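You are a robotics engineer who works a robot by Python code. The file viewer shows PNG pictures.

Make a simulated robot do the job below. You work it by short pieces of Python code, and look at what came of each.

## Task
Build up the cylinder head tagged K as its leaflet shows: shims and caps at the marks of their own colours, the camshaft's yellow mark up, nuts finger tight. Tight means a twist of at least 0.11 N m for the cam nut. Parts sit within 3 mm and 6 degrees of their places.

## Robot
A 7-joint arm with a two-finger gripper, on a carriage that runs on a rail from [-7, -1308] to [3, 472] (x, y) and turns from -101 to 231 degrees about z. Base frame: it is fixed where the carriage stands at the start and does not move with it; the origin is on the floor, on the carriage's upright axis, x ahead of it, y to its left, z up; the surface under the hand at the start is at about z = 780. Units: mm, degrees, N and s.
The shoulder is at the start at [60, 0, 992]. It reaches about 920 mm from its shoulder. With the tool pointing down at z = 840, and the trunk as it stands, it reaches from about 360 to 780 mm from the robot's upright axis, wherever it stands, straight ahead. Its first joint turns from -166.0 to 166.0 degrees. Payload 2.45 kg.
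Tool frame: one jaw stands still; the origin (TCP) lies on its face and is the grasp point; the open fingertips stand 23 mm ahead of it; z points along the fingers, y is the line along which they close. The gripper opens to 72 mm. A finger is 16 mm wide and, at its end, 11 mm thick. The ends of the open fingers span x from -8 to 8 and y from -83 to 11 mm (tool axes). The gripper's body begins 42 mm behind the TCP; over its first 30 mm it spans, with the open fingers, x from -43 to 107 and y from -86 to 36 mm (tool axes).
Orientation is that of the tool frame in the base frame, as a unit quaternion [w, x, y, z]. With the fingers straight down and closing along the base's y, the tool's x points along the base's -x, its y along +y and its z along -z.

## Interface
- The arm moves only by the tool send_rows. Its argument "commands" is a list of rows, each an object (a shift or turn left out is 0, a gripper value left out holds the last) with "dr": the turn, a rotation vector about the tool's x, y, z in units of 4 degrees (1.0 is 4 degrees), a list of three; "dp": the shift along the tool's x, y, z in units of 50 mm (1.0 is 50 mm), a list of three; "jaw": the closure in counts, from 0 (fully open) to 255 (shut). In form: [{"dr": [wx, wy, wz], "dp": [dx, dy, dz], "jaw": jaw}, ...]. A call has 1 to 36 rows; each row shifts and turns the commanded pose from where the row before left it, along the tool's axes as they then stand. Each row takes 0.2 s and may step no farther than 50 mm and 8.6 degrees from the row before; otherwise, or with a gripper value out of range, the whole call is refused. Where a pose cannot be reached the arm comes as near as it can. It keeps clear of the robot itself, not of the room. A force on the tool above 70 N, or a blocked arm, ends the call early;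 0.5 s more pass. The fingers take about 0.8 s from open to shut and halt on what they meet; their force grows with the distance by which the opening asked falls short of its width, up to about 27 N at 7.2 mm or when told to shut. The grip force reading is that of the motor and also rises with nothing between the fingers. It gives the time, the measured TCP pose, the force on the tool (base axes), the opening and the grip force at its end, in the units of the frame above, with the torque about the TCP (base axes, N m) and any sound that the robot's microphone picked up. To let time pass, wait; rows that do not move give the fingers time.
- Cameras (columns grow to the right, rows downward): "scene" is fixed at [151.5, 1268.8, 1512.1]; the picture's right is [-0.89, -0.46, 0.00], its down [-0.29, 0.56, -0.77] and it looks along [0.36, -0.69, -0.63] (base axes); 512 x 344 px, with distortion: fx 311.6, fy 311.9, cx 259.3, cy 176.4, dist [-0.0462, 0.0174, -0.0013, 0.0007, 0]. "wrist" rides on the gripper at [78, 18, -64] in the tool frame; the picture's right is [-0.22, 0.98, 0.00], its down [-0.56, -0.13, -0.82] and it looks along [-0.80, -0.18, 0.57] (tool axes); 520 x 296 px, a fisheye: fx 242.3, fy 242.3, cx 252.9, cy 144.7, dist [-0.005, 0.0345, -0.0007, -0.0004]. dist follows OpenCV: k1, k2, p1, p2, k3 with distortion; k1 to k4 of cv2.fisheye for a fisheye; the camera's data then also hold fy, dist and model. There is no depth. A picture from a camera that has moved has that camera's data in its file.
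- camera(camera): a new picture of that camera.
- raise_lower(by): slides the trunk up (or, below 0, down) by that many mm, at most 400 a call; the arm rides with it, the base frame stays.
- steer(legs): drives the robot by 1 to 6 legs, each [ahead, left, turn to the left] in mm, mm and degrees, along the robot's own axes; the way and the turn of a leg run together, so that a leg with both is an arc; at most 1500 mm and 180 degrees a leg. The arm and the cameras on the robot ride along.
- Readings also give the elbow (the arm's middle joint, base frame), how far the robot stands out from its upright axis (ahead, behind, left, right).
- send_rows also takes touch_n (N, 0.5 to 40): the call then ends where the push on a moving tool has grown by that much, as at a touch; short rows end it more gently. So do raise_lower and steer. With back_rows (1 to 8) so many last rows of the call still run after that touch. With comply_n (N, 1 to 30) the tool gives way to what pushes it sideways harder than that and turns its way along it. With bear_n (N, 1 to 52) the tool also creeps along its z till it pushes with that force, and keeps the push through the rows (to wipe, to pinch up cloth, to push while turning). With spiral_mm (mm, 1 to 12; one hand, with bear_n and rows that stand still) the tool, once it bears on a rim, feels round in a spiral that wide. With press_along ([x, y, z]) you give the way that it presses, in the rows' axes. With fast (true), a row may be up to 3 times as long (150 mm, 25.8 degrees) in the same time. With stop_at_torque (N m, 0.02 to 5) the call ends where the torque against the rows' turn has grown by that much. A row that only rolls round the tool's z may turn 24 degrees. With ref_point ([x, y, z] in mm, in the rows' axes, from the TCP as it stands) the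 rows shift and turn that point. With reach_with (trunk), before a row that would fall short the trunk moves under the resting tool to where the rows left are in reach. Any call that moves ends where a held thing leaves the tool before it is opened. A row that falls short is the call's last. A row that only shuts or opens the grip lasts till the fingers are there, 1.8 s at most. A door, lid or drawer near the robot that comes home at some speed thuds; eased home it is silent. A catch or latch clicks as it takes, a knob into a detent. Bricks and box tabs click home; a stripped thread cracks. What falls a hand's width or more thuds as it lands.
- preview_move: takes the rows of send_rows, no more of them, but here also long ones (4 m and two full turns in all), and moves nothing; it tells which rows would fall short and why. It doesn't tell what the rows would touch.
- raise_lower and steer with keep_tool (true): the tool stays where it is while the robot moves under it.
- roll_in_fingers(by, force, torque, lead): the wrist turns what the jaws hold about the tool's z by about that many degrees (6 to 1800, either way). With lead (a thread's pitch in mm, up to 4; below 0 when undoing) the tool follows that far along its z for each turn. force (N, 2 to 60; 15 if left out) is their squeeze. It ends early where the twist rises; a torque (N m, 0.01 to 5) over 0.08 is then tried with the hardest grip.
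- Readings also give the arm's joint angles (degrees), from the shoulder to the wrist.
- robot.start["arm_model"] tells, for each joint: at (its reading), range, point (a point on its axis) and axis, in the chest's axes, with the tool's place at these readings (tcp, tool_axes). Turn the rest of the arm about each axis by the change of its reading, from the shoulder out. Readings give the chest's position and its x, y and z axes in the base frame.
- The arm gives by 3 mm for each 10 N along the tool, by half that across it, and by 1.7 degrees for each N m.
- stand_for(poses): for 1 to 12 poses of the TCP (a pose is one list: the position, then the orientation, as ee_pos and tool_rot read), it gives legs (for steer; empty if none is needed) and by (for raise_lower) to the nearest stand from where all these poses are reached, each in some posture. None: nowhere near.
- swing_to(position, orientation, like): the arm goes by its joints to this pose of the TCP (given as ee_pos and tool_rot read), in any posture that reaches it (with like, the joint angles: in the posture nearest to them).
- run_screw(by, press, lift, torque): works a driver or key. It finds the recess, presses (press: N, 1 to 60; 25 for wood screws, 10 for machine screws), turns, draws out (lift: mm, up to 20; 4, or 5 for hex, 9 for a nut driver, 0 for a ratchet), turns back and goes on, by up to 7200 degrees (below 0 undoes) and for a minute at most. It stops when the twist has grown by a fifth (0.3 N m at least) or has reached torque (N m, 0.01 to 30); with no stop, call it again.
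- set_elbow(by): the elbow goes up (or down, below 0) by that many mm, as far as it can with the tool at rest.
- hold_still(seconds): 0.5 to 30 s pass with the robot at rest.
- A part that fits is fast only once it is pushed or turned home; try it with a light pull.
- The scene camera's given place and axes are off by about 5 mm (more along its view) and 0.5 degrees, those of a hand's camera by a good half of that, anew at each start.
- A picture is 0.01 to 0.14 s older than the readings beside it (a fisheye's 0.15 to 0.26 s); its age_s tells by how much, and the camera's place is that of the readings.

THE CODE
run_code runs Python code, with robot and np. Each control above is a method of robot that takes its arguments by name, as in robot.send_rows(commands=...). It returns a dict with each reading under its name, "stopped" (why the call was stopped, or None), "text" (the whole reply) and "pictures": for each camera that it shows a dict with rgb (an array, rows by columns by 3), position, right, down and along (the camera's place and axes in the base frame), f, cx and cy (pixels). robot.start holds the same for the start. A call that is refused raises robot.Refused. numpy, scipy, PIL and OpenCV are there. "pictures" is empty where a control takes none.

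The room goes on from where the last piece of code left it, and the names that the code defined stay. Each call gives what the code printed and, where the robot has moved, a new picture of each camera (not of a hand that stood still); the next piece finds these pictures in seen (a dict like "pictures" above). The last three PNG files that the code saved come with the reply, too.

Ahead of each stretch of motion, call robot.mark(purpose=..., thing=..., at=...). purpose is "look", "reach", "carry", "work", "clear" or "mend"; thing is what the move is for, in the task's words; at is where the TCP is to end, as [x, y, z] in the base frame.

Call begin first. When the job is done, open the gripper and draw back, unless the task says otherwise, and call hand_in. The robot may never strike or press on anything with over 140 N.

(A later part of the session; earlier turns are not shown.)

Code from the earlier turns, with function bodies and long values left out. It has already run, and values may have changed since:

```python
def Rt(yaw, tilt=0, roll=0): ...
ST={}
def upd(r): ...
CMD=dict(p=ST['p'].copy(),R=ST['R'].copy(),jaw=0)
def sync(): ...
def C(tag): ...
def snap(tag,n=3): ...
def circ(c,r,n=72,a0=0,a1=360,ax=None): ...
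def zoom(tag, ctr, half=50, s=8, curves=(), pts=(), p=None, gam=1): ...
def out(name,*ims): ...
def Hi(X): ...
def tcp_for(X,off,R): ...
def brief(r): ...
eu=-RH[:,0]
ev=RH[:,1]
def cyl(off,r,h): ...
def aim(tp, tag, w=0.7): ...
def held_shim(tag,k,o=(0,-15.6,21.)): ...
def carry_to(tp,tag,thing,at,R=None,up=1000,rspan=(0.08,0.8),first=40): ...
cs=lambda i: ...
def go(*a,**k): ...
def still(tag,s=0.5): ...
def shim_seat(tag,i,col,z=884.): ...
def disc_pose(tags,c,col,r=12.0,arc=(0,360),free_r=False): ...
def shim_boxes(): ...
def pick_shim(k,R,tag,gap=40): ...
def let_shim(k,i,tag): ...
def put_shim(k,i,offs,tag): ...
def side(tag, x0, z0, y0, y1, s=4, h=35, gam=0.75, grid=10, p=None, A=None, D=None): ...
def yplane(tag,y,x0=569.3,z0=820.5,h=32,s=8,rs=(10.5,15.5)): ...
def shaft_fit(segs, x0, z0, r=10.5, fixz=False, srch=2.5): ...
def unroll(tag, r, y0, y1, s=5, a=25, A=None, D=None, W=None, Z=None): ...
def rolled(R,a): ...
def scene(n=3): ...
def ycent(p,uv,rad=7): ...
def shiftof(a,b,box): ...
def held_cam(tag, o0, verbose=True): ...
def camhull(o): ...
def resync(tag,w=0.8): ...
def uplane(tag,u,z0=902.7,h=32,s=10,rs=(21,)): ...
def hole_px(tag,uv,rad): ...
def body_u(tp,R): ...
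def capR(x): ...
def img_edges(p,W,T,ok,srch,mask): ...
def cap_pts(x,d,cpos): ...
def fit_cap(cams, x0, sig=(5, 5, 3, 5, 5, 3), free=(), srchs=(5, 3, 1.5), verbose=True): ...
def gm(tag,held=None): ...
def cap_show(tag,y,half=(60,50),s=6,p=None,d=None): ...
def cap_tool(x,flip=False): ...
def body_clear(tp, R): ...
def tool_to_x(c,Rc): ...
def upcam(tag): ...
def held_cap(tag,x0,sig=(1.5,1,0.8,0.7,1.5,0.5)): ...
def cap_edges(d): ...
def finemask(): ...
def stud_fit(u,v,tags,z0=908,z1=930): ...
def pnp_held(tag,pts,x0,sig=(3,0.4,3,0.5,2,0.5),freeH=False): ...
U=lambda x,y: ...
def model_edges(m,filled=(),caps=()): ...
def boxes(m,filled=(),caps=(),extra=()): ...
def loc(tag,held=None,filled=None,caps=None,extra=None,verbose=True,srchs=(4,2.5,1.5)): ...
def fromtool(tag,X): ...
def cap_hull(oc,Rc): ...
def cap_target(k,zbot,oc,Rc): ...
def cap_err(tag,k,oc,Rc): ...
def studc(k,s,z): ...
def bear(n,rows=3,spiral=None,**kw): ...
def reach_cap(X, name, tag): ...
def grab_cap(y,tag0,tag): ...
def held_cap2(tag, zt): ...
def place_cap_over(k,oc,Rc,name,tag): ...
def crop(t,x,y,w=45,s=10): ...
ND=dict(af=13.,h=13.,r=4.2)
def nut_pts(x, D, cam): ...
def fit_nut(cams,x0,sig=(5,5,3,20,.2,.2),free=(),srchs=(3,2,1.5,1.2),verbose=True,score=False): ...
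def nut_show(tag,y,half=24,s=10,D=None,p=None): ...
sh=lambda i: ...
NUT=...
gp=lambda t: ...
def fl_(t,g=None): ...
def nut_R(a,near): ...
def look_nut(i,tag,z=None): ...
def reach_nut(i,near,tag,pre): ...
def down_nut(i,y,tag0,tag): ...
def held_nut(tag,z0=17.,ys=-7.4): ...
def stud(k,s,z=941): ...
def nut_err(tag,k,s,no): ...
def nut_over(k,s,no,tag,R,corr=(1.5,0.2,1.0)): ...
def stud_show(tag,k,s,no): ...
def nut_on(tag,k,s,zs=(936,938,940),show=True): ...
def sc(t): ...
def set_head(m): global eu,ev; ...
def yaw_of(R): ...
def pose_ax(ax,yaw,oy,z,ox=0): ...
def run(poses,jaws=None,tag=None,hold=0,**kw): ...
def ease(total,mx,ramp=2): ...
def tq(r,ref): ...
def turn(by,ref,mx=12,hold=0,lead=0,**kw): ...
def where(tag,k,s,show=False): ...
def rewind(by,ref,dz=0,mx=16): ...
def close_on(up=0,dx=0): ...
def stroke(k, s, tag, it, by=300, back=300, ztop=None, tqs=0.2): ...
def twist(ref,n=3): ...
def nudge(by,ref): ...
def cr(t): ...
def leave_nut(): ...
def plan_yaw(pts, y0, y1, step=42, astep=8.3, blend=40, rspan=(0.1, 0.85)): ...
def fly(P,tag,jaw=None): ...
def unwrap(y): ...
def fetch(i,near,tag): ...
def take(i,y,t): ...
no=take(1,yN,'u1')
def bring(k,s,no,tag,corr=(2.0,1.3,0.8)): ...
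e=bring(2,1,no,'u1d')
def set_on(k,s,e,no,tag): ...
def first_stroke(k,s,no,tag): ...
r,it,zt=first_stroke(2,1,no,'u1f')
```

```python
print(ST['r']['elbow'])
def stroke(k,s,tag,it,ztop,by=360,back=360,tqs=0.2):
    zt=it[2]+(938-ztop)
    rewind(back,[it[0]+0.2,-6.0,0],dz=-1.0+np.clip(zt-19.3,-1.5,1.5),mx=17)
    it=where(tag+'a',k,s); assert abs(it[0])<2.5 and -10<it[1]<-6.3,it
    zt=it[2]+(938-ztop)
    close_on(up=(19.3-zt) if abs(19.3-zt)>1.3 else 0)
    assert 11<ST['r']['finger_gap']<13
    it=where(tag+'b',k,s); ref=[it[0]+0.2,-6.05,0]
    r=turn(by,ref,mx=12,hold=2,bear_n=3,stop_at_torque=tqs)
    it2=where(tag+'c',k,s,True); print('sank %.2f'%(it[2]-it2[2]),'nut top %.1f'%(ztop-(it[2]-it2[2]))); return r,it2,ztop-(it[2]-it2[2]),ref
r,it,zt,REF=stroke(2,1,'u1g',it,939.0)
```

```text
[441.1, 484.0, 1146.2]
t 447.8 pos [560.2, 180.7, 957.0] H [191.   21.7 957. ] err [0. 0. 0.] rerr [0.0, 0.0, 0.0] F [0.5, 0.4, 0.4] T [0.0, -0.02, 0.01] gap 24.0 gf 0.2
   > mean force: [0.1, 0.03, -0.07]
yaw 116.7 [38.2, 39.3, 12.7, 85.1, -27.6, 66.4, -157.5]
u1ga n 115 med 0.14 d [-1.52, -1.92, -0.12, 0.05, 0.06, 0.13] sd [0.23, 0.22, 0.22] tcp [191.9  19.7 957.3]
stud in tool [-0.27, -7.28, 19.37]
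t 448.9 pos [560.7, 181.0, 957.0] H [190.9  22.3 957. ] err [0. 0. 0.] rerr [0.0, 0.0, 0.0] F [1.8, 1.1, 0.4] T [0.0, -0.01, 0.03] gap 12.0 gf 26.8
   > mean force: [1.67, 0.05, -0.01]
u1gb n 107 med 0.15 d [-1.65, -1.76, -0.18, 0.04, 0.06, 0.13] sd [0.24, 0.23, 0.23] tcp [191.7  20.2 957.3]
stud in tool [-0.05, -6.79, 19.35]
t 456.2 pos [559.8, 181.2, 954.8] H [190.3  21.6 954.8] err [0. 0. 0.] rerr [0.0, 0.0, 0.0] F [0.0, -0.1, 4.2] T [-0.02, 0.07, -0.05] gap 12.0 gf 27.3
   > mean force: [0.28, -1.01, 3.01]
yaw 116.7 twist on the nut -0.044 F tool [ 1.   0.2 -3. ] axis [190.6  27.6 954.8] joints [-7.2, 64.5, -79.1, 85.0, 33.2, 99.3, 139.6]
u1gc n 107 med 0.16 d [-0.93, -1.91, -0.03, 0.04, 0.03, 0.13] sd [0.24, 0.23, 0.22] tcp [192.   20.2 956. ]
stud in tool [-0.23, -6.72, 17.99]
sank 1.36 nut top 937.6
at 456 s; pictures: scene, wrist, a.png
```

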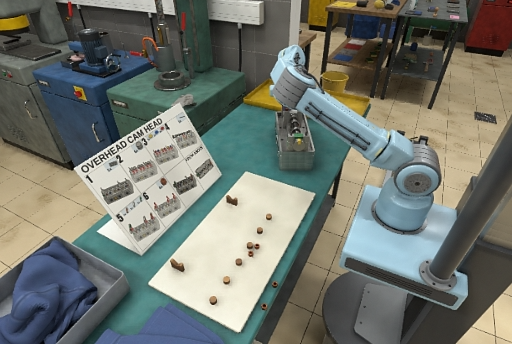

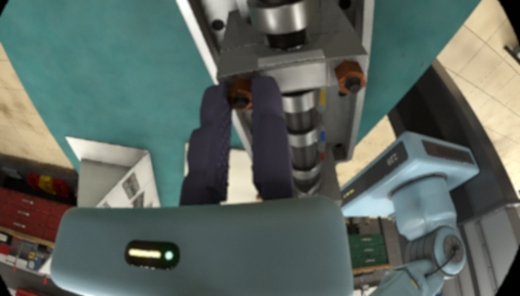

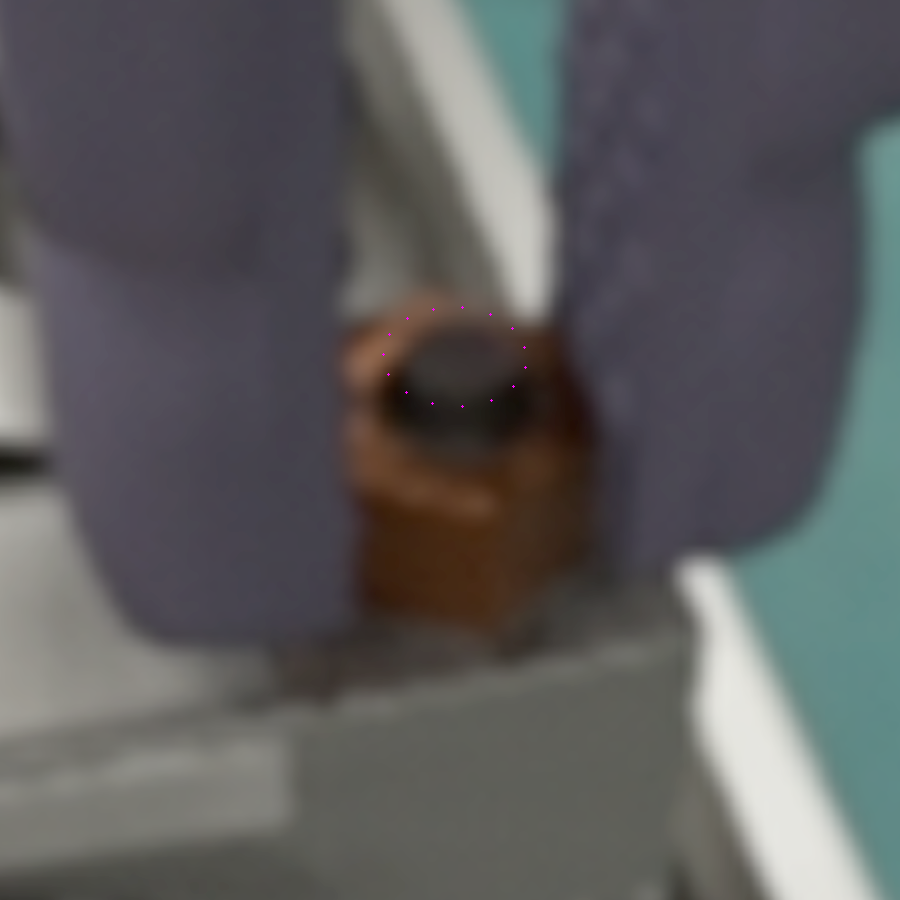

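```python
r,it,zt,REF=stroke(2,1,'u1h',it,937.6)
```

```text
t 463.4 pos [559.8, 179.4, 955.7] H [191.9  20.7 955.7] err [0. 0. 0.] rerr [0.0, 0.0, 0.0] F [0.5, -0.6, 0.0] T [-0.01, 0.0, 0.01] gap 24.0 gf 0.0
   > mean force: [-0.03, -0.09, -0.35]
yaw 116.7 [41.1, 40.0, 17.3, 84.9, -31.3, 67.2, -155.4]
u1ha n 115 med 0.20 d [-0.99, -1.34, 0.51, 0.09, 0.06, 0.15] sd [0.23, 0.23, 0.22] tcp [192.3  19.3 956. ]
stud in tool [-0.62, -7.63, 18.0]
t 465.0 pos [560.8, 179.6, 956.0] H [192.2  21.7 956. ] err [0. 0. 0.] rerr [0.0, 0.0, 0.0] F [0.7, 0.1, -1.3] T [0.01, -0.03, 0.03] gap 12.0 gf 26.8
   > mean force: [2.5, 0.26, -0.32]
u1hb n 107 med 0.16 d [-1.33, -0.91, -0.19, 0.06, 0.06, 0.16] sd [0.24, 0.24, 0.23] tcp [192.3  20.2 955.9]
stud in tool [-0.54, -6.78, 17.92]
t 472.2 pos [559.8, 180.6, 955.0] H [190.9  21.3 955. ] err [0. 0. 0.] rerr [0.0, 0.0, 0.0] F [0.0, -0.5, 4.9] T [0.04, 0.06, 0.03] gap 12.0 gf 27.3
   > mean force: [1.81, -1.9, 2.84]
yaw 116.9 twist on the nut 0.045 F tool [ 2.5 -0.8 -2.8] axis [190.6  27.3 955. ] joints [-6.7, 62.1, -75.5, 85.0, 31.9, 95.3, 142.6]
u1hc n 112 med 0.13 d [-1.12, -1.69, -0.49, 0.02, 0.05, 0.09] sd [0.23, 0.22, 0.22] tcp [192.2  20.1 954.6]
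stud in tool [-0.48, -6.86, 16.61]
sank 1.30 nut top 936.3
at 472 s; pictures: scene, wrist, a.png
```

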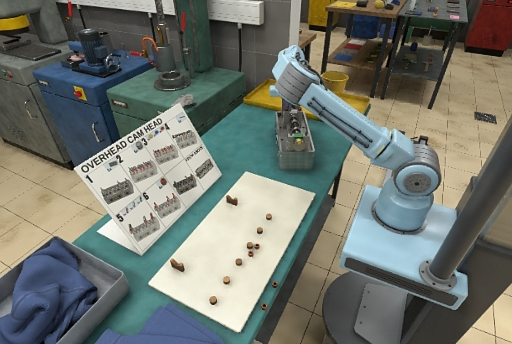

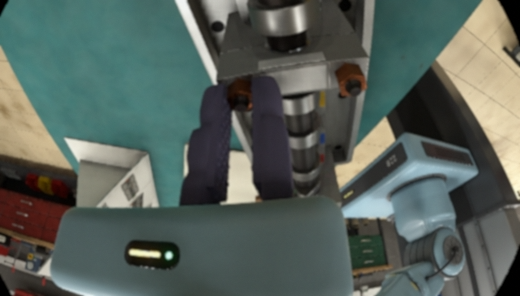

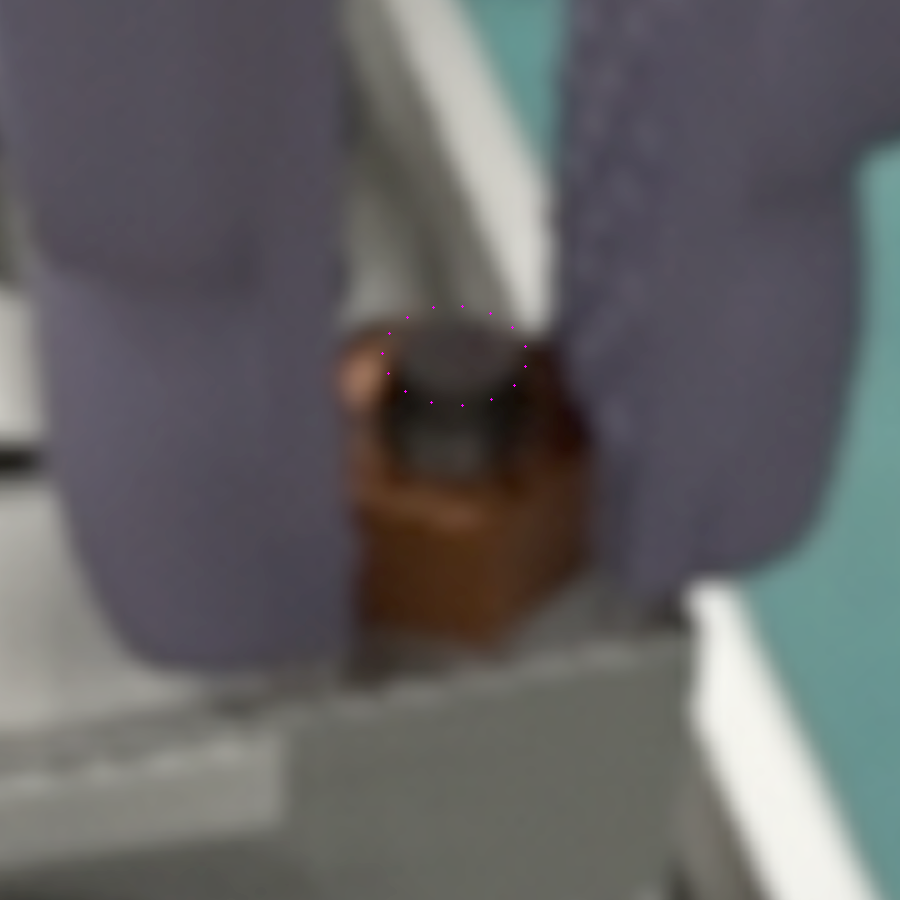

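```python
print(ST['r']["joints allow a turn about the tool's z of"], ST['r']['elbow'])
print(robot.preview_move(commands=[dict(dr=[0,0,1.5])]*8,ref_point=REF)['text'])
r=turn(36,REF,mx=7,hold=2,bear_n=3,stop_at_torque=0.2); print(ST['r']['elbow'])
```

```text
[80.0, -360.0] [426.8, 477.6, 1176.8]
every row is in reach
t 473.9 pos [559.3, 183.2, 955.8] H [188.3  22.  955.8] err [0. 0. 0.] rerr [0.0, 0.0, 0.0] F [-0.2, -0.9, -0.1] T [-0.03, -0.01, -0.02] gap 12.4 gf 27.4
   > stopped in row 5: the torque grew by the amount asked; the commanded pose is now the measured one
yaw 98.7 twist on the nut -0.015 F tool [0.9 0.3 0.1] axis [190.   27.9 955.8] joints [-7.7, 65.0, -79.9, 85.5, 33.7, 99.7, 157.1]
[432.6, 482.6, 1161.0]
at 474 s; pictures: scene, wrist
```

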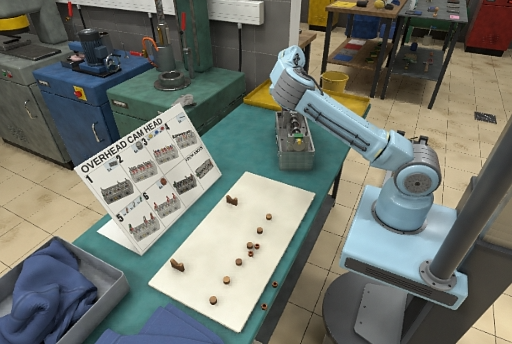

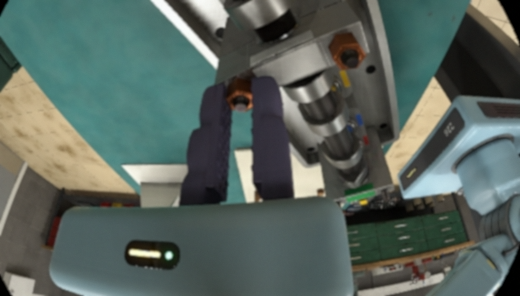

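```python
def snug(ref,tag,by=8):
    snap(tag+'0'); t=nudge(by,ref); snap(tag+'1'); out('a.png',cr(tag+'0'),cr(tag+'1')); return t
snug(REF,'u1s')
```

```text
t 475.9 pos [559.3, 183.7, 955.8] H [187.9  22.3 955.8] err [0. 0. 0.] rerr [0.0, 0.0, 0.0] F [-0.4, -0.4, 0.1] T [0.11, 0.05, 0.15] gap 12.4 gf 27.4
   > mean force: [-0.2, 0.24, 0.03]
twist [0.148, 0.127, 0.115] mean 0.130 gap 12.4 yaw 91.0
at 477 s; pictures: scene, wrist, a.png
```

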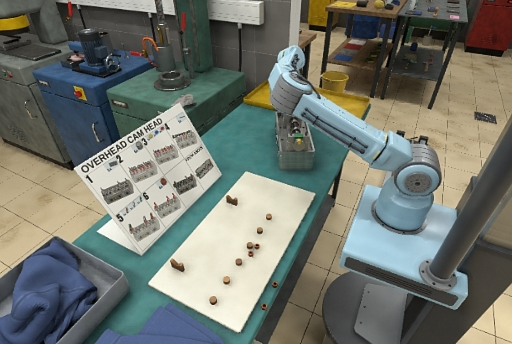

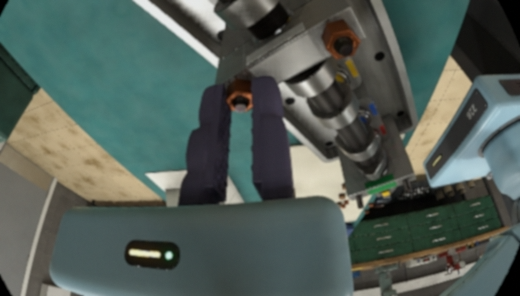

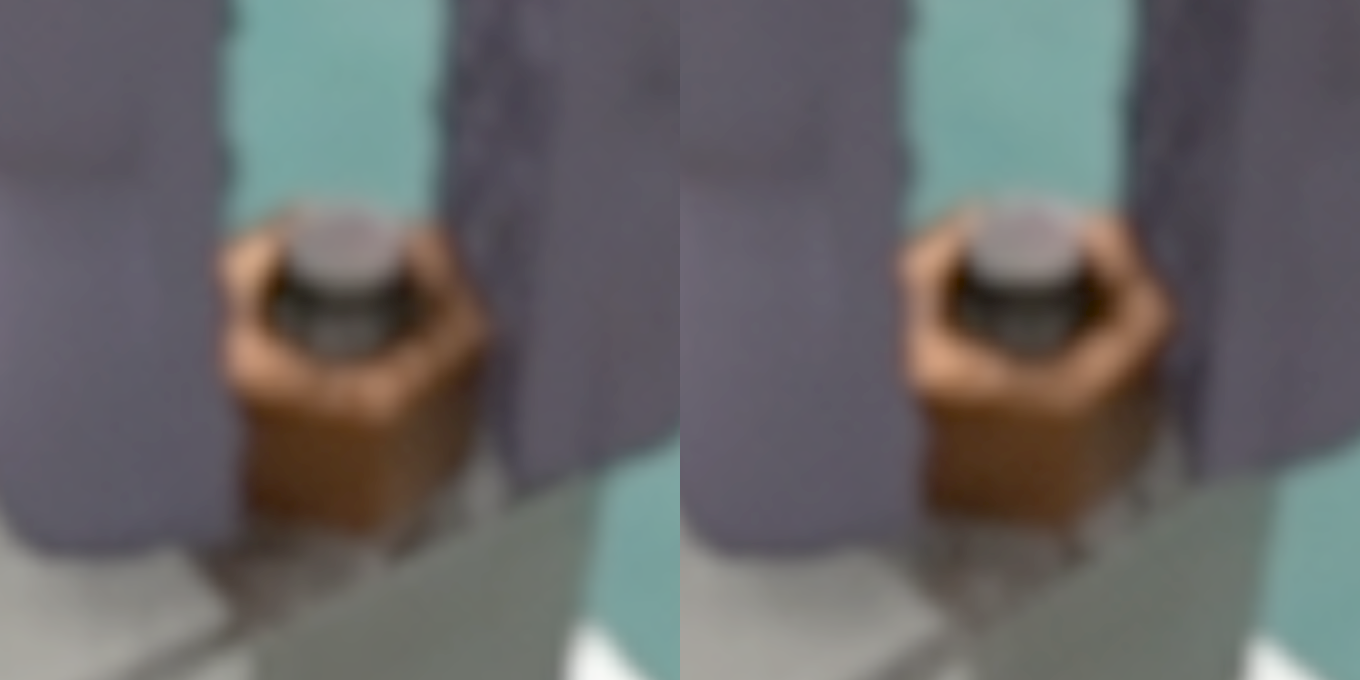

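```python
def nudge(by,ref):
    n=max(2,int(np.ceil(by/3.5)))
    r=robot.send_rows(commands=[dict(dr=[0,0,by/n/4])]*n,ref_point=list(map(float,ref)),stop_at_torque=0.6); upd(r); sync(); brief(r); return twist(ref,2)
snug(REF,'u1t',6); print(ST['r']['joint angles'])
```

```text
t 477.4 pos [560.5, 183.4, 955.1] H [188.7  23.2 955.1] err [0. 0. 0.] rerr [0.0, 0.0, 0.0] F [-1.4, 1.9, 0.0] T [0.07, 0.08, 0.16] gap 13.0 gf 26.8
twist [0.149, 0.122, 0.116] mean 0.129 gap 13.0 yaw 85.0
[-8.4, 70.3, -87.3, 85.3, 35.4, 108.6, 164.2]
at 478 s; pictures: scene, wrist, a.png
```

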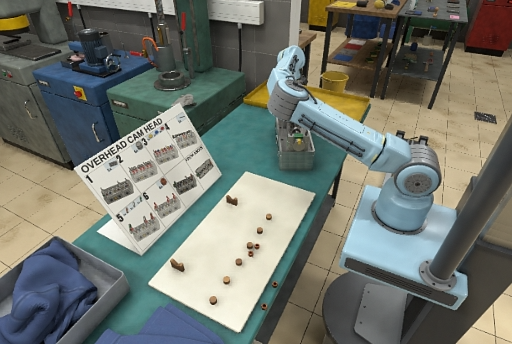

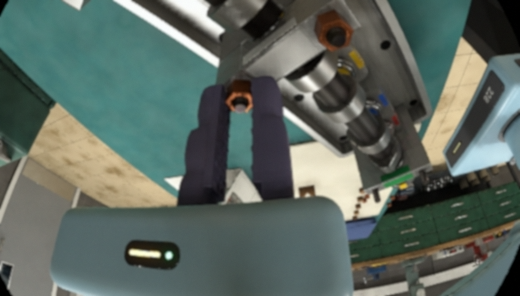

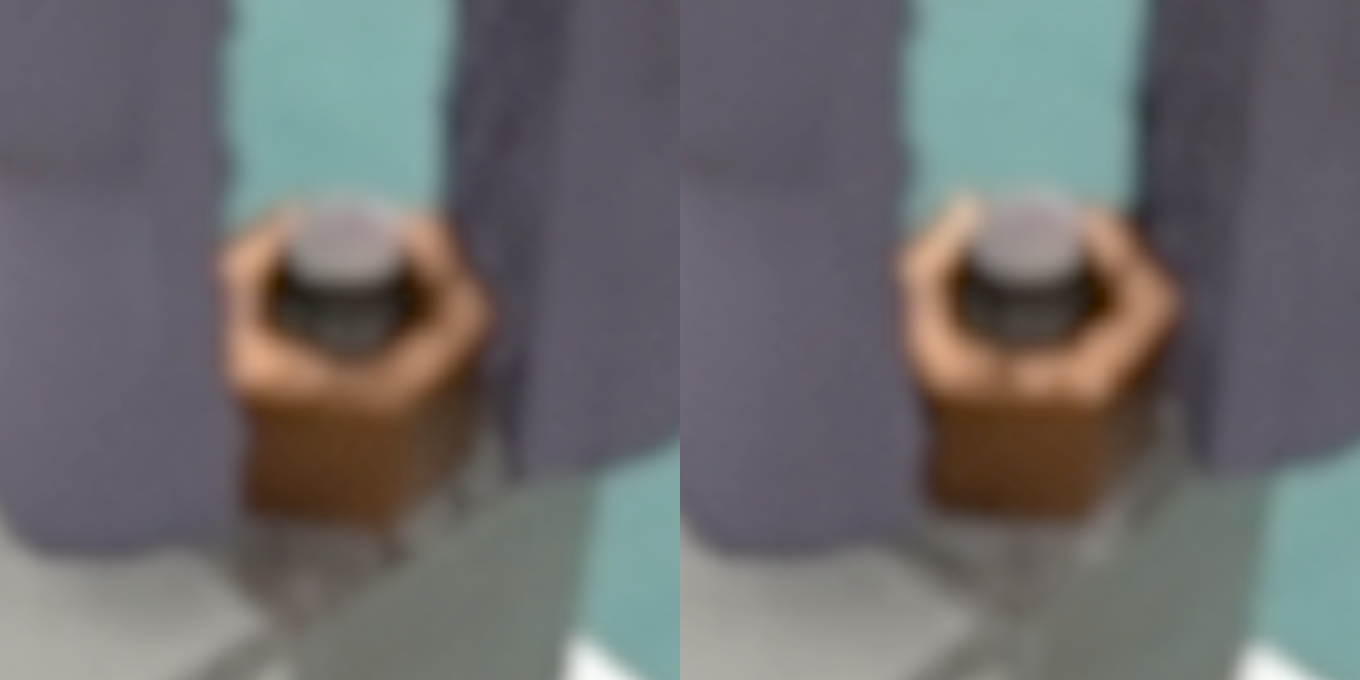

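```python
ims=[]
for t in ('u1a','u1b','u0a'):
    p=C(t); cv=[]
    for i in (2,3):
        best=None
        for dx in (-2,0,2):
            for dy in (-2,0,2):
                y,sc=fit_nut([(p,None)],NUT[i]+[dx,dy,-0.6,0,0,0],sig=(5,5,.3,10,.2,.2),verbose=False,score=True,srchs=(2,1.2))
                if best is None or sc>best[1]: best=(y,sc)
        print(t,i,best[0][:4].round(1),round(best[1],1)); W,T,ok=nut_pts(best[0],ND,p['position']); cv.append(W[ok])
    cv.append(circ(np.array([429.5,763.6,799]),9,24))
    ims.append(zoom(t,[418,770,795],(40,30),8,cv,gam=0.8))
out('a.png',*ims[:2]); out('b.png',ims[2])
```

```text
u1a 2 [409.3 755.4 797.9   3.4] 49.5
u1a 3 [413.4 787.1 797.9   9.7] 45.9
u1b 2 [410.2 754.9 797.9   3.3] 49.6
u1b 3 [414.5 786.8 798.    8.6] 43.4
u0a 2 [409.8 756.  798.    8.5] 42.3
u0a 3 [414.  787.7 797.9   7.2] 40.2
at 478 s; pictures: a.png, b.png
```

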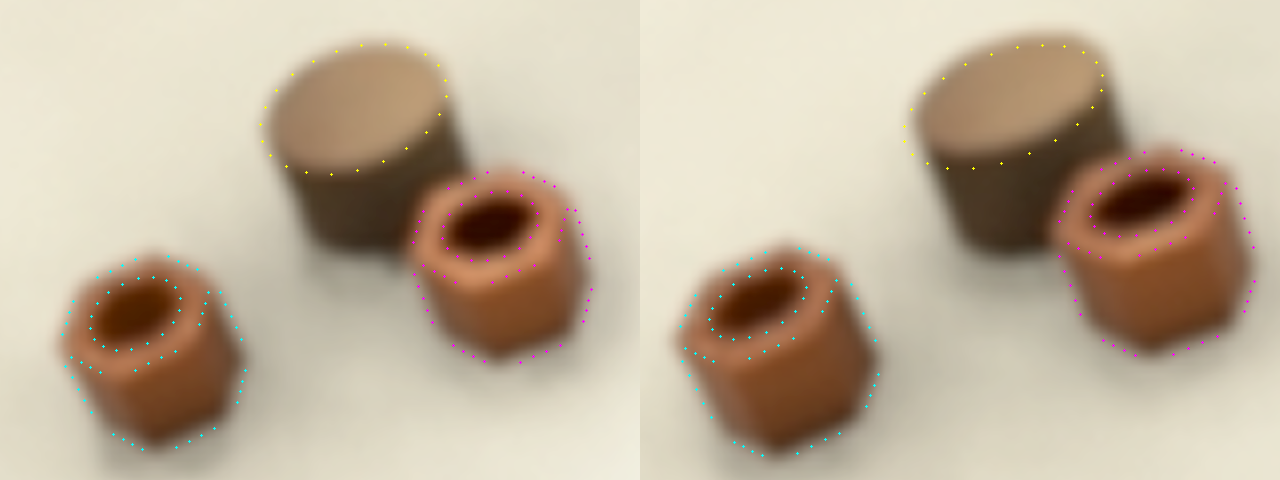

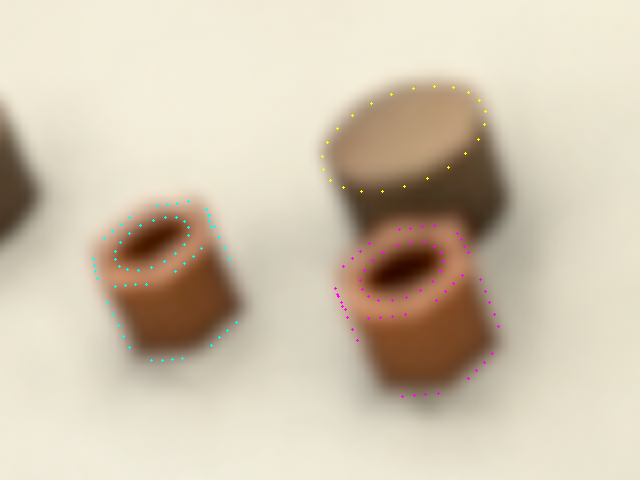

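```python
NUT[2][[0,1,3]]=[409.7,755.6,5]; NUT[3][[0,1,3]]=[414,787.2,8.5]
def unwrap(y): return y-360 if (y>0 and ST['r']['joint angles'][6]>40) else y
yN=fetch(2,-145,'u2a')
```

```text
t 478.5 pos [559.6, 182.4, 956.4] H [189.2  21.9 956.4] err [-0.9 -1.   1.3] rerr [0.23, -0.41, -0.57] F [-2.0, 0.5, -0.9] T [0.01, 0.03, 0.02] gap 22.1 gf 0.0
   > mean force: [-1.14, 0.21, -1.83]
t 480.0 pos [557.5, 184.3, 970.7] H [186.5  20.9 970.7] err [-0.5  0.7 -0.4] rerr [0.23, -0.41, -0.57] F [0.4, 0.1, -0.1] T [0.01, -0.01, 0.01] gap 22.1 gf 0.0
22 rows: every row is in reach
t 485.1 pos [418.2, 748.7, 839.3] H [-378.6  157.3  839.3] err [ 2.5  1.3 -1.4] rerr [-0.01, -0.36, -0.31] F [-0.3, 0.6, -0.3] T [0.01, -0.03, -0.01] gap 22.1 gf 0.0
   > mean force: [0.21, -0.21, -0.24]
yaw -145.3 joints [-84.2, 64.5, -71.4, 116.9, 52.9, 73.9, 100.6] [120.0, -360.0]
nut 2 [410.3, 757.68, 797.95, 2.27] score 34.3 in tool [ -1.9 -12.6  41.4]
at 485 s; pictures: scene, wrist, a.png
```

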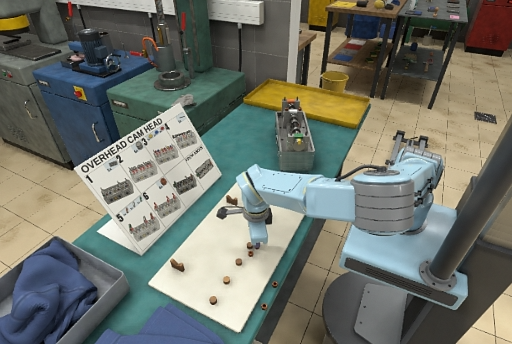

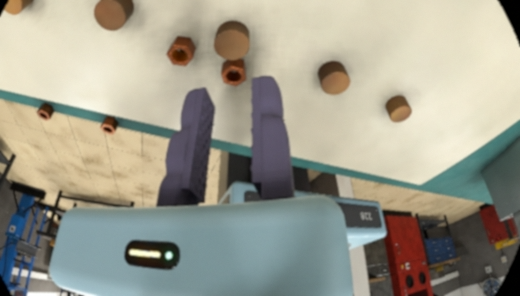

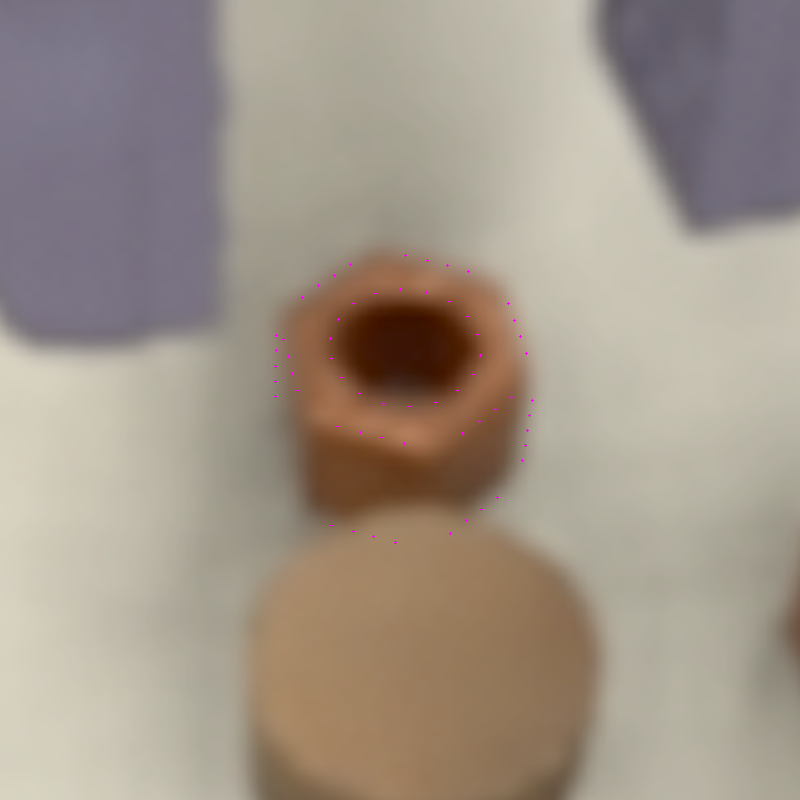

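```python
print(ST['r']['elbow'])
no=take(2,yN,'u2')
```

```text
[132.2, 835.5, 1159.0]
t 486.6 pos [417.4, 749.7, 816.0] H [-379.8  157.1  816. ] err [ 2.2 -0.6 -0.7] rerr [0.01, 0.36, 0.14] F [-0.3, 0.4, 0.1] T [0.0, 0.03, -0.02] gap 22.1 gf 0.0
   > mean force: [-0.08, -0.23, -0.2]
nut 2 [409.52, 756.88, 798.01, 3.5] score 21.8 in tool [-2.6 -9.6 18.4]
t 487.8 pos [417.5, 749.7, 816.1] H [-379.8  157.1  816.1] err [ 1.5 -0.4 -0.4] rerr [0.01, 0.36, 0.14] F [-1.1, 0.5, 0.8] T [0.02, -0.01, -0.01] gap 12.2 gf 27.2
   > mean force: [0.07, 0.25, -0.01]
held nut: by height [-2.44, -6.76, 18.4] by side [-3.3, -7.0, 19.28] angles [30.6  0.5  0.4] score 23.0
held at [-2.95, -7.0, 18.93]
at 488 s; pictures: scene, wrist, a.png
```

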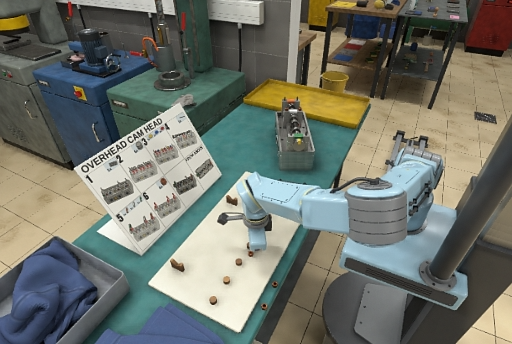

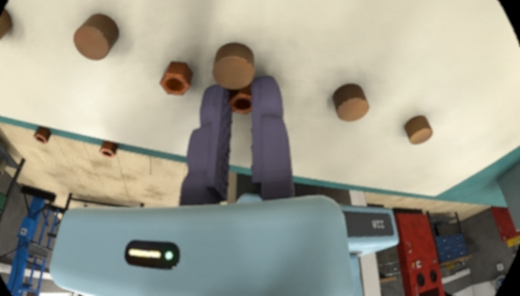

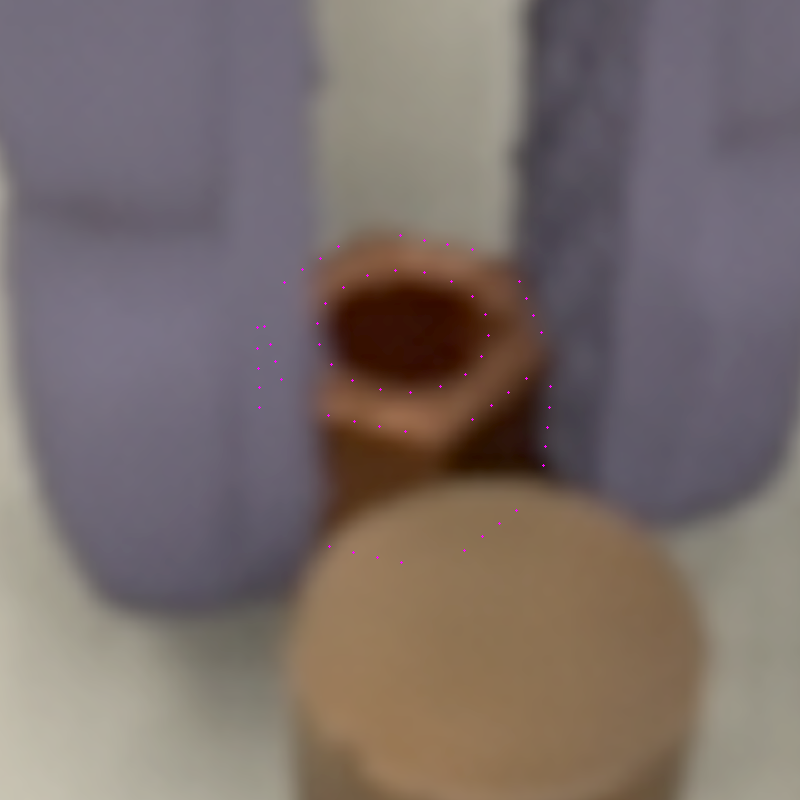

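```python
e=bring(0,-1,no,'u2d')
```

```text
43 rows: every row is in reach
t 492.5 pos [420.2, 572.9, 983.7] H [-221.6   78.1  983.7] err [-0.4  1.2 -0.3] rerr [-0.35, -0.09, 0.04] F [-0.7, 0.1, -0.2] T [-0.01, 0.02, 0.0] gap 12.2 gf 26.8
yaw -8.4 joints [-60.2, 19.7, -53.2, 125.2, 8.2, 52.2, -12.3] [300.0, -180.0]
t 497.5 pos [426.7, 322.4, 976.9] H [  3.7 -31.5 976.9] err [-0.4 -0.2  1. ] rerr [0.26, -0.0, -0.26] F [0.5, -0.3, 0.1] T [-0.02, 0.02, 0.03] gap 12.2 gf 26.8
   > mean force: [0.29, 0.06, -0.07]
yaw 125.7 joints [6.0, 16.8, -19.0, 122.2, -4.6, 49.2, -168.8] [360.0, -10.0]
u2d n 56 med 0.15 d [-1.23, -1.53, -0.0, -0.04, 0.03, 0.0] sd [0.28, 0.28, 0.33] tcp [  4.1 -32.3 976.2]
nut bottom off stud (u,v), z [0.05, 1.15, 947.61]
at 498 s; pictures: scene, wrist, a.png
```

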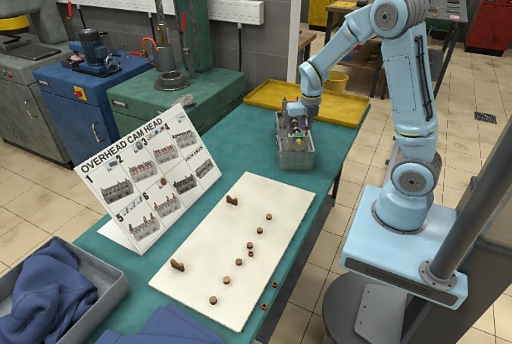

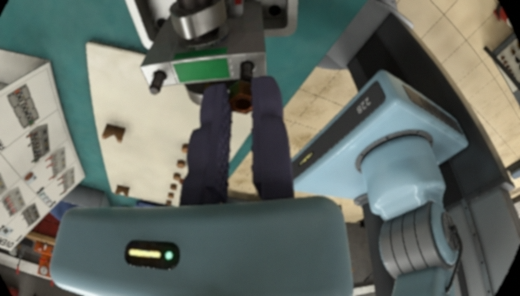

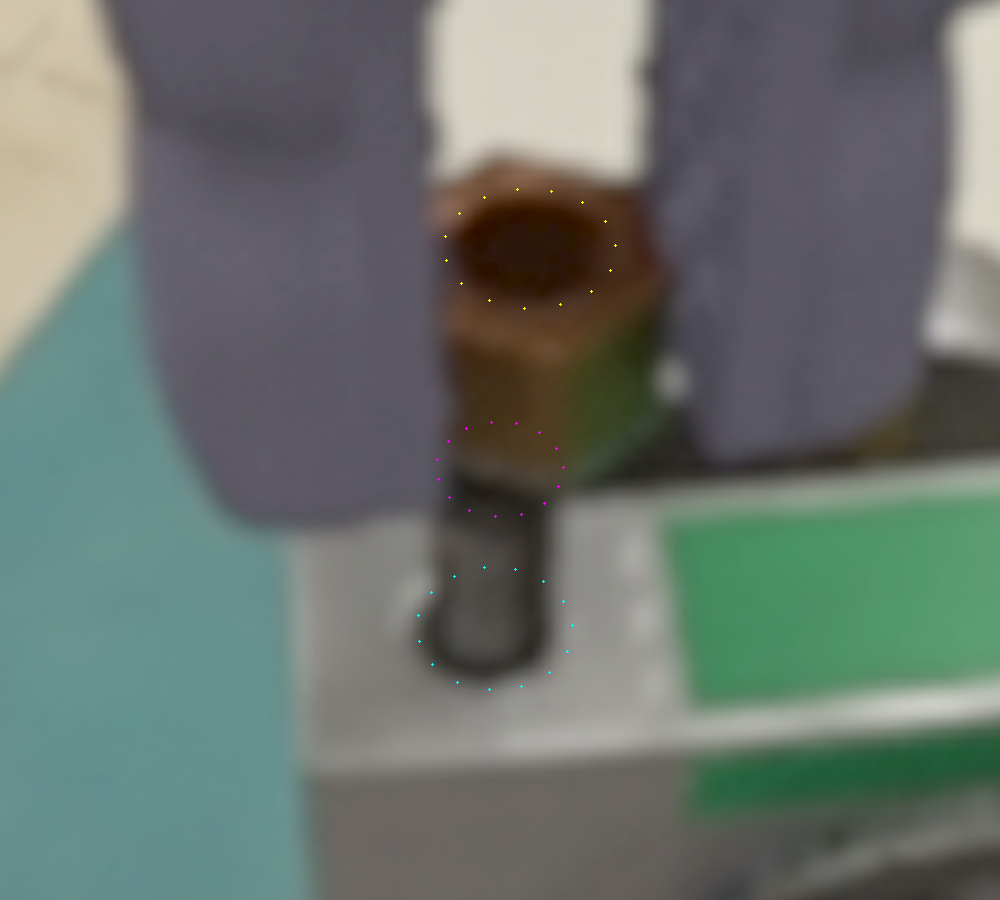

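```python
e=e+np.array([0,0.15,0]); e2=set_on(0,-1,e,no,'u2e')
```

```text
t 499.9 pos [427.1, 323.2, 960.2] H [  3.2 -30.8 960.2] err [ 1.3  1.2 -0. ] rerr [0.26, -0.0, -0.26] F [1.3, 0.2, 1.2] T [0.01, -0.03, -0.01] gap 12.2 gf 26.7
   > stopped in row 9: the force on the tool changed by as much as was asked; the commanded pose now lies on the row's line, as far along as the tool got
bottom about 930.9
u2e n 57 med 0.16 d [-2.08, -1.75, -0.72, -0.03, 0.05, 0.01] sd [0.27, 0.28, 0.3] tcp [  4.  -33.5 959.6]
nut bottom off stud (u,v), z [-0.02, -0.12, 930.94]
at 500 s; pictures: scene, wrist, a.png
```

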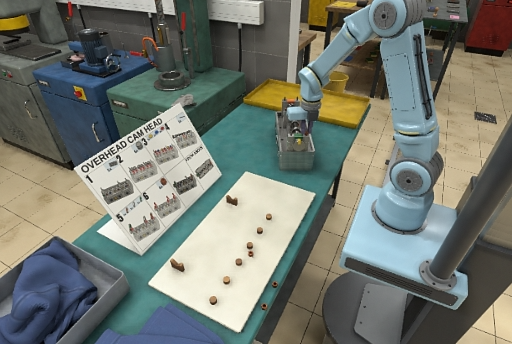

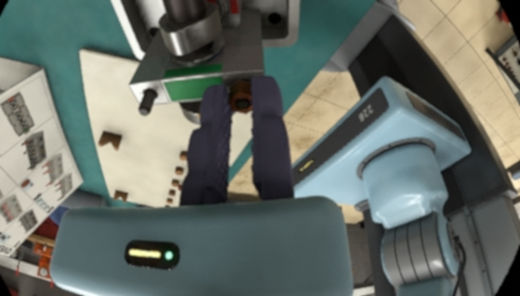

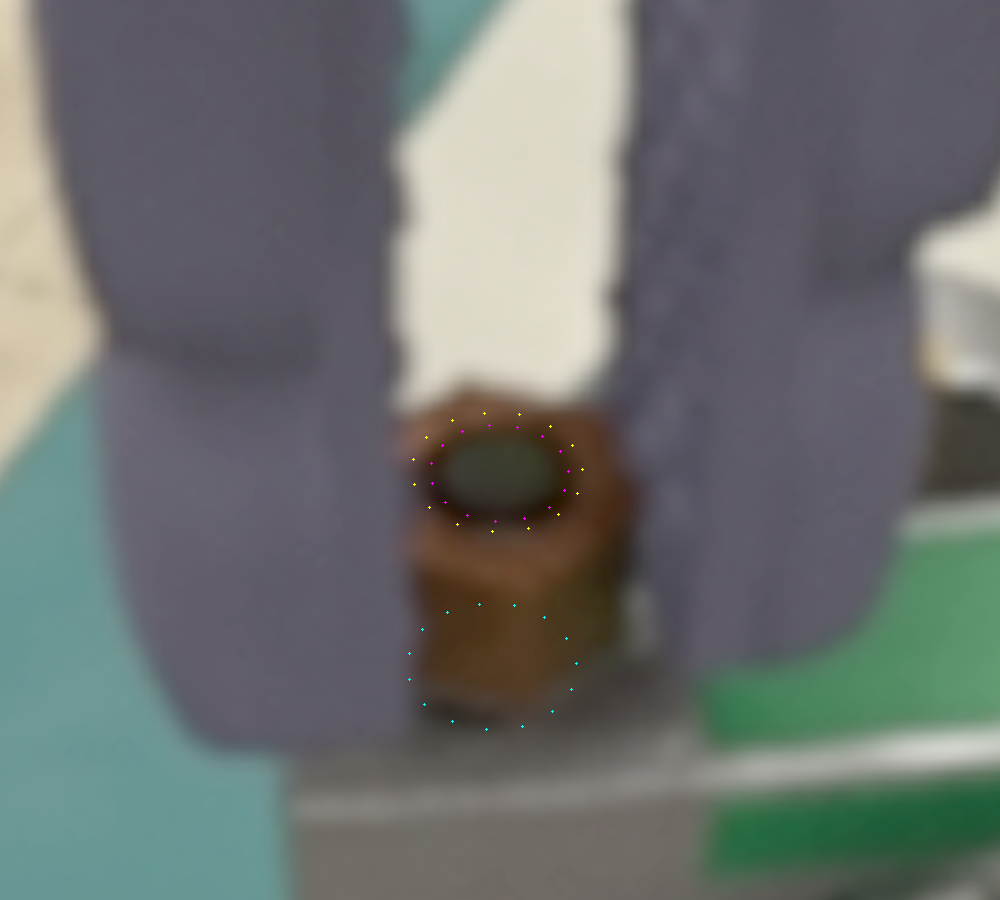

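```python
r,it,zt=first_stroke(0,-1,no,'u2f'); print(ST['r']['elbow'],ST['r']["joints allow a turn about the tool's z of"])
```

```text
t 507.5 pos [425.4, 323.7, 957.3] H [  2.  -32.1 957.3] err [0. 0. 0.] rerr [0.0, 0.0, 0.0] F [-0.5, -0.5, 2.7] T [0.02, 0.01, 0.02] gap 12.2 gf 26.4
   > mean force: [-0.39, -0.51, 2.43]
yaw 125.8 twist on the nut 0.019 F tool [ 0.2  0.6 -2.4] axis [ -1.7 -26.5 957.3] joints [-34.7, 61.8, -94.6, 123.8, 35.9, 93.6, 118.8]
u2f n 54 med 0.12 d [-1.07, -2.1, 0.12, -0.02, 0.02, 0.0] sd [0.27, 0.27, 0.29] tcp [  4.  -33.7 958.1]
stud in tool [-2.93, -7.2, 20.08]
nut top now 939.1
[374.9, 642.1, 1190.9] [110.0, -360.0]
at 508 s; pictures: scene, wrist, a.png
```

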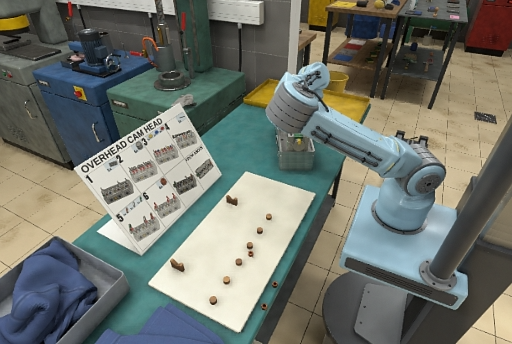

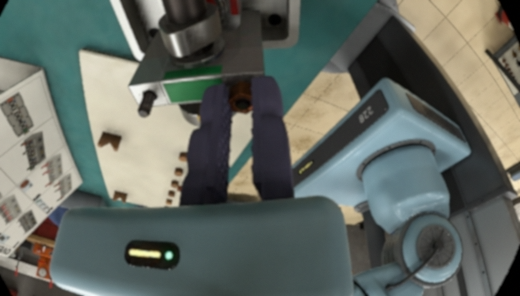

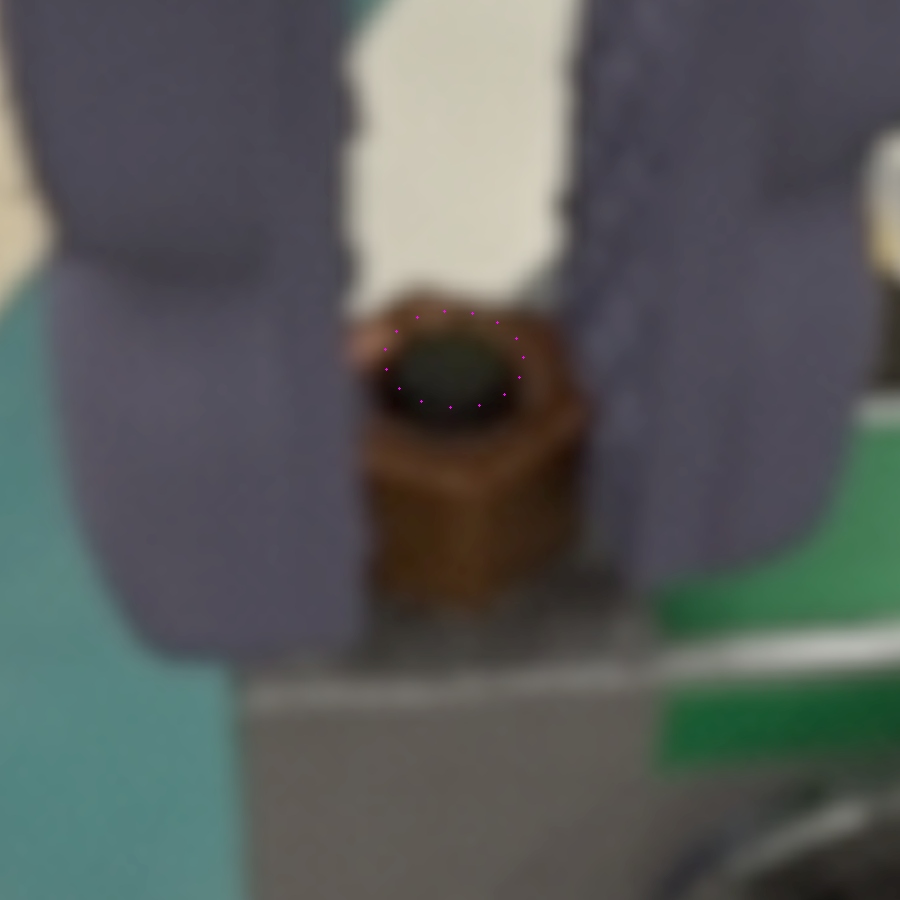

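```python
def finish(k,s,t,it,zt):
    tx=robot.preview_move(commands=[dict(dr=[0,0,-3])]*30,ref_point=[0,-12,0])['text']; assert tx.startswith('every row'),tx
    r,it,zt,ref=stroke(k,s,t+'g',it,zt,by=372); assert not r['stopped'] and 936.6<zt<938.4
    r,it,zt,ref=stroke(k,s,t+'h',it,zt,by=384)
    return r,it,zt,ref
r,it,zt,REF=finish(0,-1,'u2',it,zt)
```

```text
t 514.3 pos [424.2, 323.9, 959.3] H [  1.2 -33.1 959.3] err [0. 0. 0.] rerr [0.0, 0.0, 0.0] F [-0.4, -0.2, -0.2] T [-0.01, -0.01, -0.01] gap 23.9 gf 0.1
   > mean force: [-0.36, 0.07, 0.27]
yaw 126.3 [18.4, 17.5, -4.2, 124.1, -10.0, 44.8, -161.1]
u2ga n 52 med 0.17 d [-1.38, -1.64, -0.2, -0.02, 0.04, -0.01] sd [0.27, 0.28, 0.31] tcp [  1.9 -34.6 958.9]
stud in tool [-0.77, -7.91, 20.84]
t 515.5 pos [425.1, 325.2, 959.5] H [  0.5 -31.7 959.5] err [0. 0. 0.] rerr [0.0, 0.0, 0.0] F [2.4, 1.7, -0.9] T [0.02, -0.04, 0.0] gap 12.0 gf 26.6
   > mean force: [2.39, 1.47, 0.1]
u2gb n 54 med 0.20 d [-1.86, -2.12, -0.41, -0.03, 0.05, -0.0] sd [0.27, 0.28, 0.31] tcp [  1.9 -34.  958.9]
stud in tool [-0.83, -7.18, 20.89]
t 522.9 pos [423.5, 325.5, 957.2] H [ -0.5 -32.9 957.2] err [0. 0. 0.] rerr [0.0, 0.0, 0.0] F [3.3, 2.1, 3.1] T [0.06, -0.08, 0.0] gap 12.0 gf 26.8
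   > mean force: [3.52, 0.55, 2.35]
yaw 114.4 twist on the nut 0.008 F tool [ 0.9 -3.4 -2.3] axis [ -0.8 -26.9 957.2] joints [-35.2, 58.9, -92.6, 124.3, 36.1, 89.6, 133.5]
u2gc n 55 med 0.23 d [-1.14, -1.39, -0.4, 0.0, 0.03, 0.0] sd [0.26, 0.29, 0.35] tcp [  0.6 -34.2 957.3]
stud in tool [-0.92, -7.1, 19.37]
sank 1.52 nut top 937.6
t 530.3 pos [422.8, 325.6, 957.1] H [ -0.9 -33.5 957.1] err [0. 0. 0.] rerr [0.0, 0.0, 0.0] F [0.3, -0.1, 0.4] T [0.02, -0.01, -0.02] gap 24.1 gf 0.0
   > mean force: [-0.28, 0.31, 0.2]
yaw 114.0 [20.2, 17.4, -1.9, 124.8, -10.8, 43.9, -147.5]
u2ha n 52 med 0.14 d [-1.91, -0.83, -0.31, -0.02, 0.04, 0.01] sd [0.25, 0.28, 0.33] tcp [ -0.7 -35.5 957.3]
stud in tool [0.15, -8.56, 19.33]
t 531.5 pos [423.8, 326.0, 958.1] H [ -0.8 -32.4 958.1] err [0. 0. 0.] rerr [0.0, 0.0, 0.0] F [-0.7, 0.9, -0.8] T [0.0, -0.08, 0.01] gap 12.3 gf 27.5
   > mean force: [2.78, 1.67, -0.07]
u2hb n 52 med 0.12 d [-1.2, -1.18, -0.38, -0.02, 0.03, 0.01] sd [0.25, 0.28, 0.33] tcp [ -0.7 -34.1 957.4]
stud in tool [0.13, -7.1, 19.39]
t 538.6 pos [422.7, 328.1, 955.5] H [ -3.2 -32.5 955.5] err [0. 0. 0.] rerr [0.0, 0.0, 0.0] F [0.7, 0.8, -0.3] T [0.07, -0.01, -0.02] gap 12.3 gf 26.6
   > stopped in row 33: the torque grew by the amount asked; the commanded pose is now the measured one
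yaw 106.7 twist on the nut -0.024 F tool [-0.6 -0.9  0.3] axis [ -1.7 -26.6 955.5] joints [-35.8, 57.4, -91.4, 124.9, 36.6, 86.8, 143.0]
u2hc n 52 med 0.23 d [-1.44, -0.91, -0.08, 0.01, 0.05, 0.0] sd [0.25, 0.3, 0.38] tcp [ -2.2 -33.8 955.5]
stud in tool [0.85, -7.01, 17.55]
sank 1.84 nut top 935.8
at 539 s; pictures: scene, wrist, a.png
```

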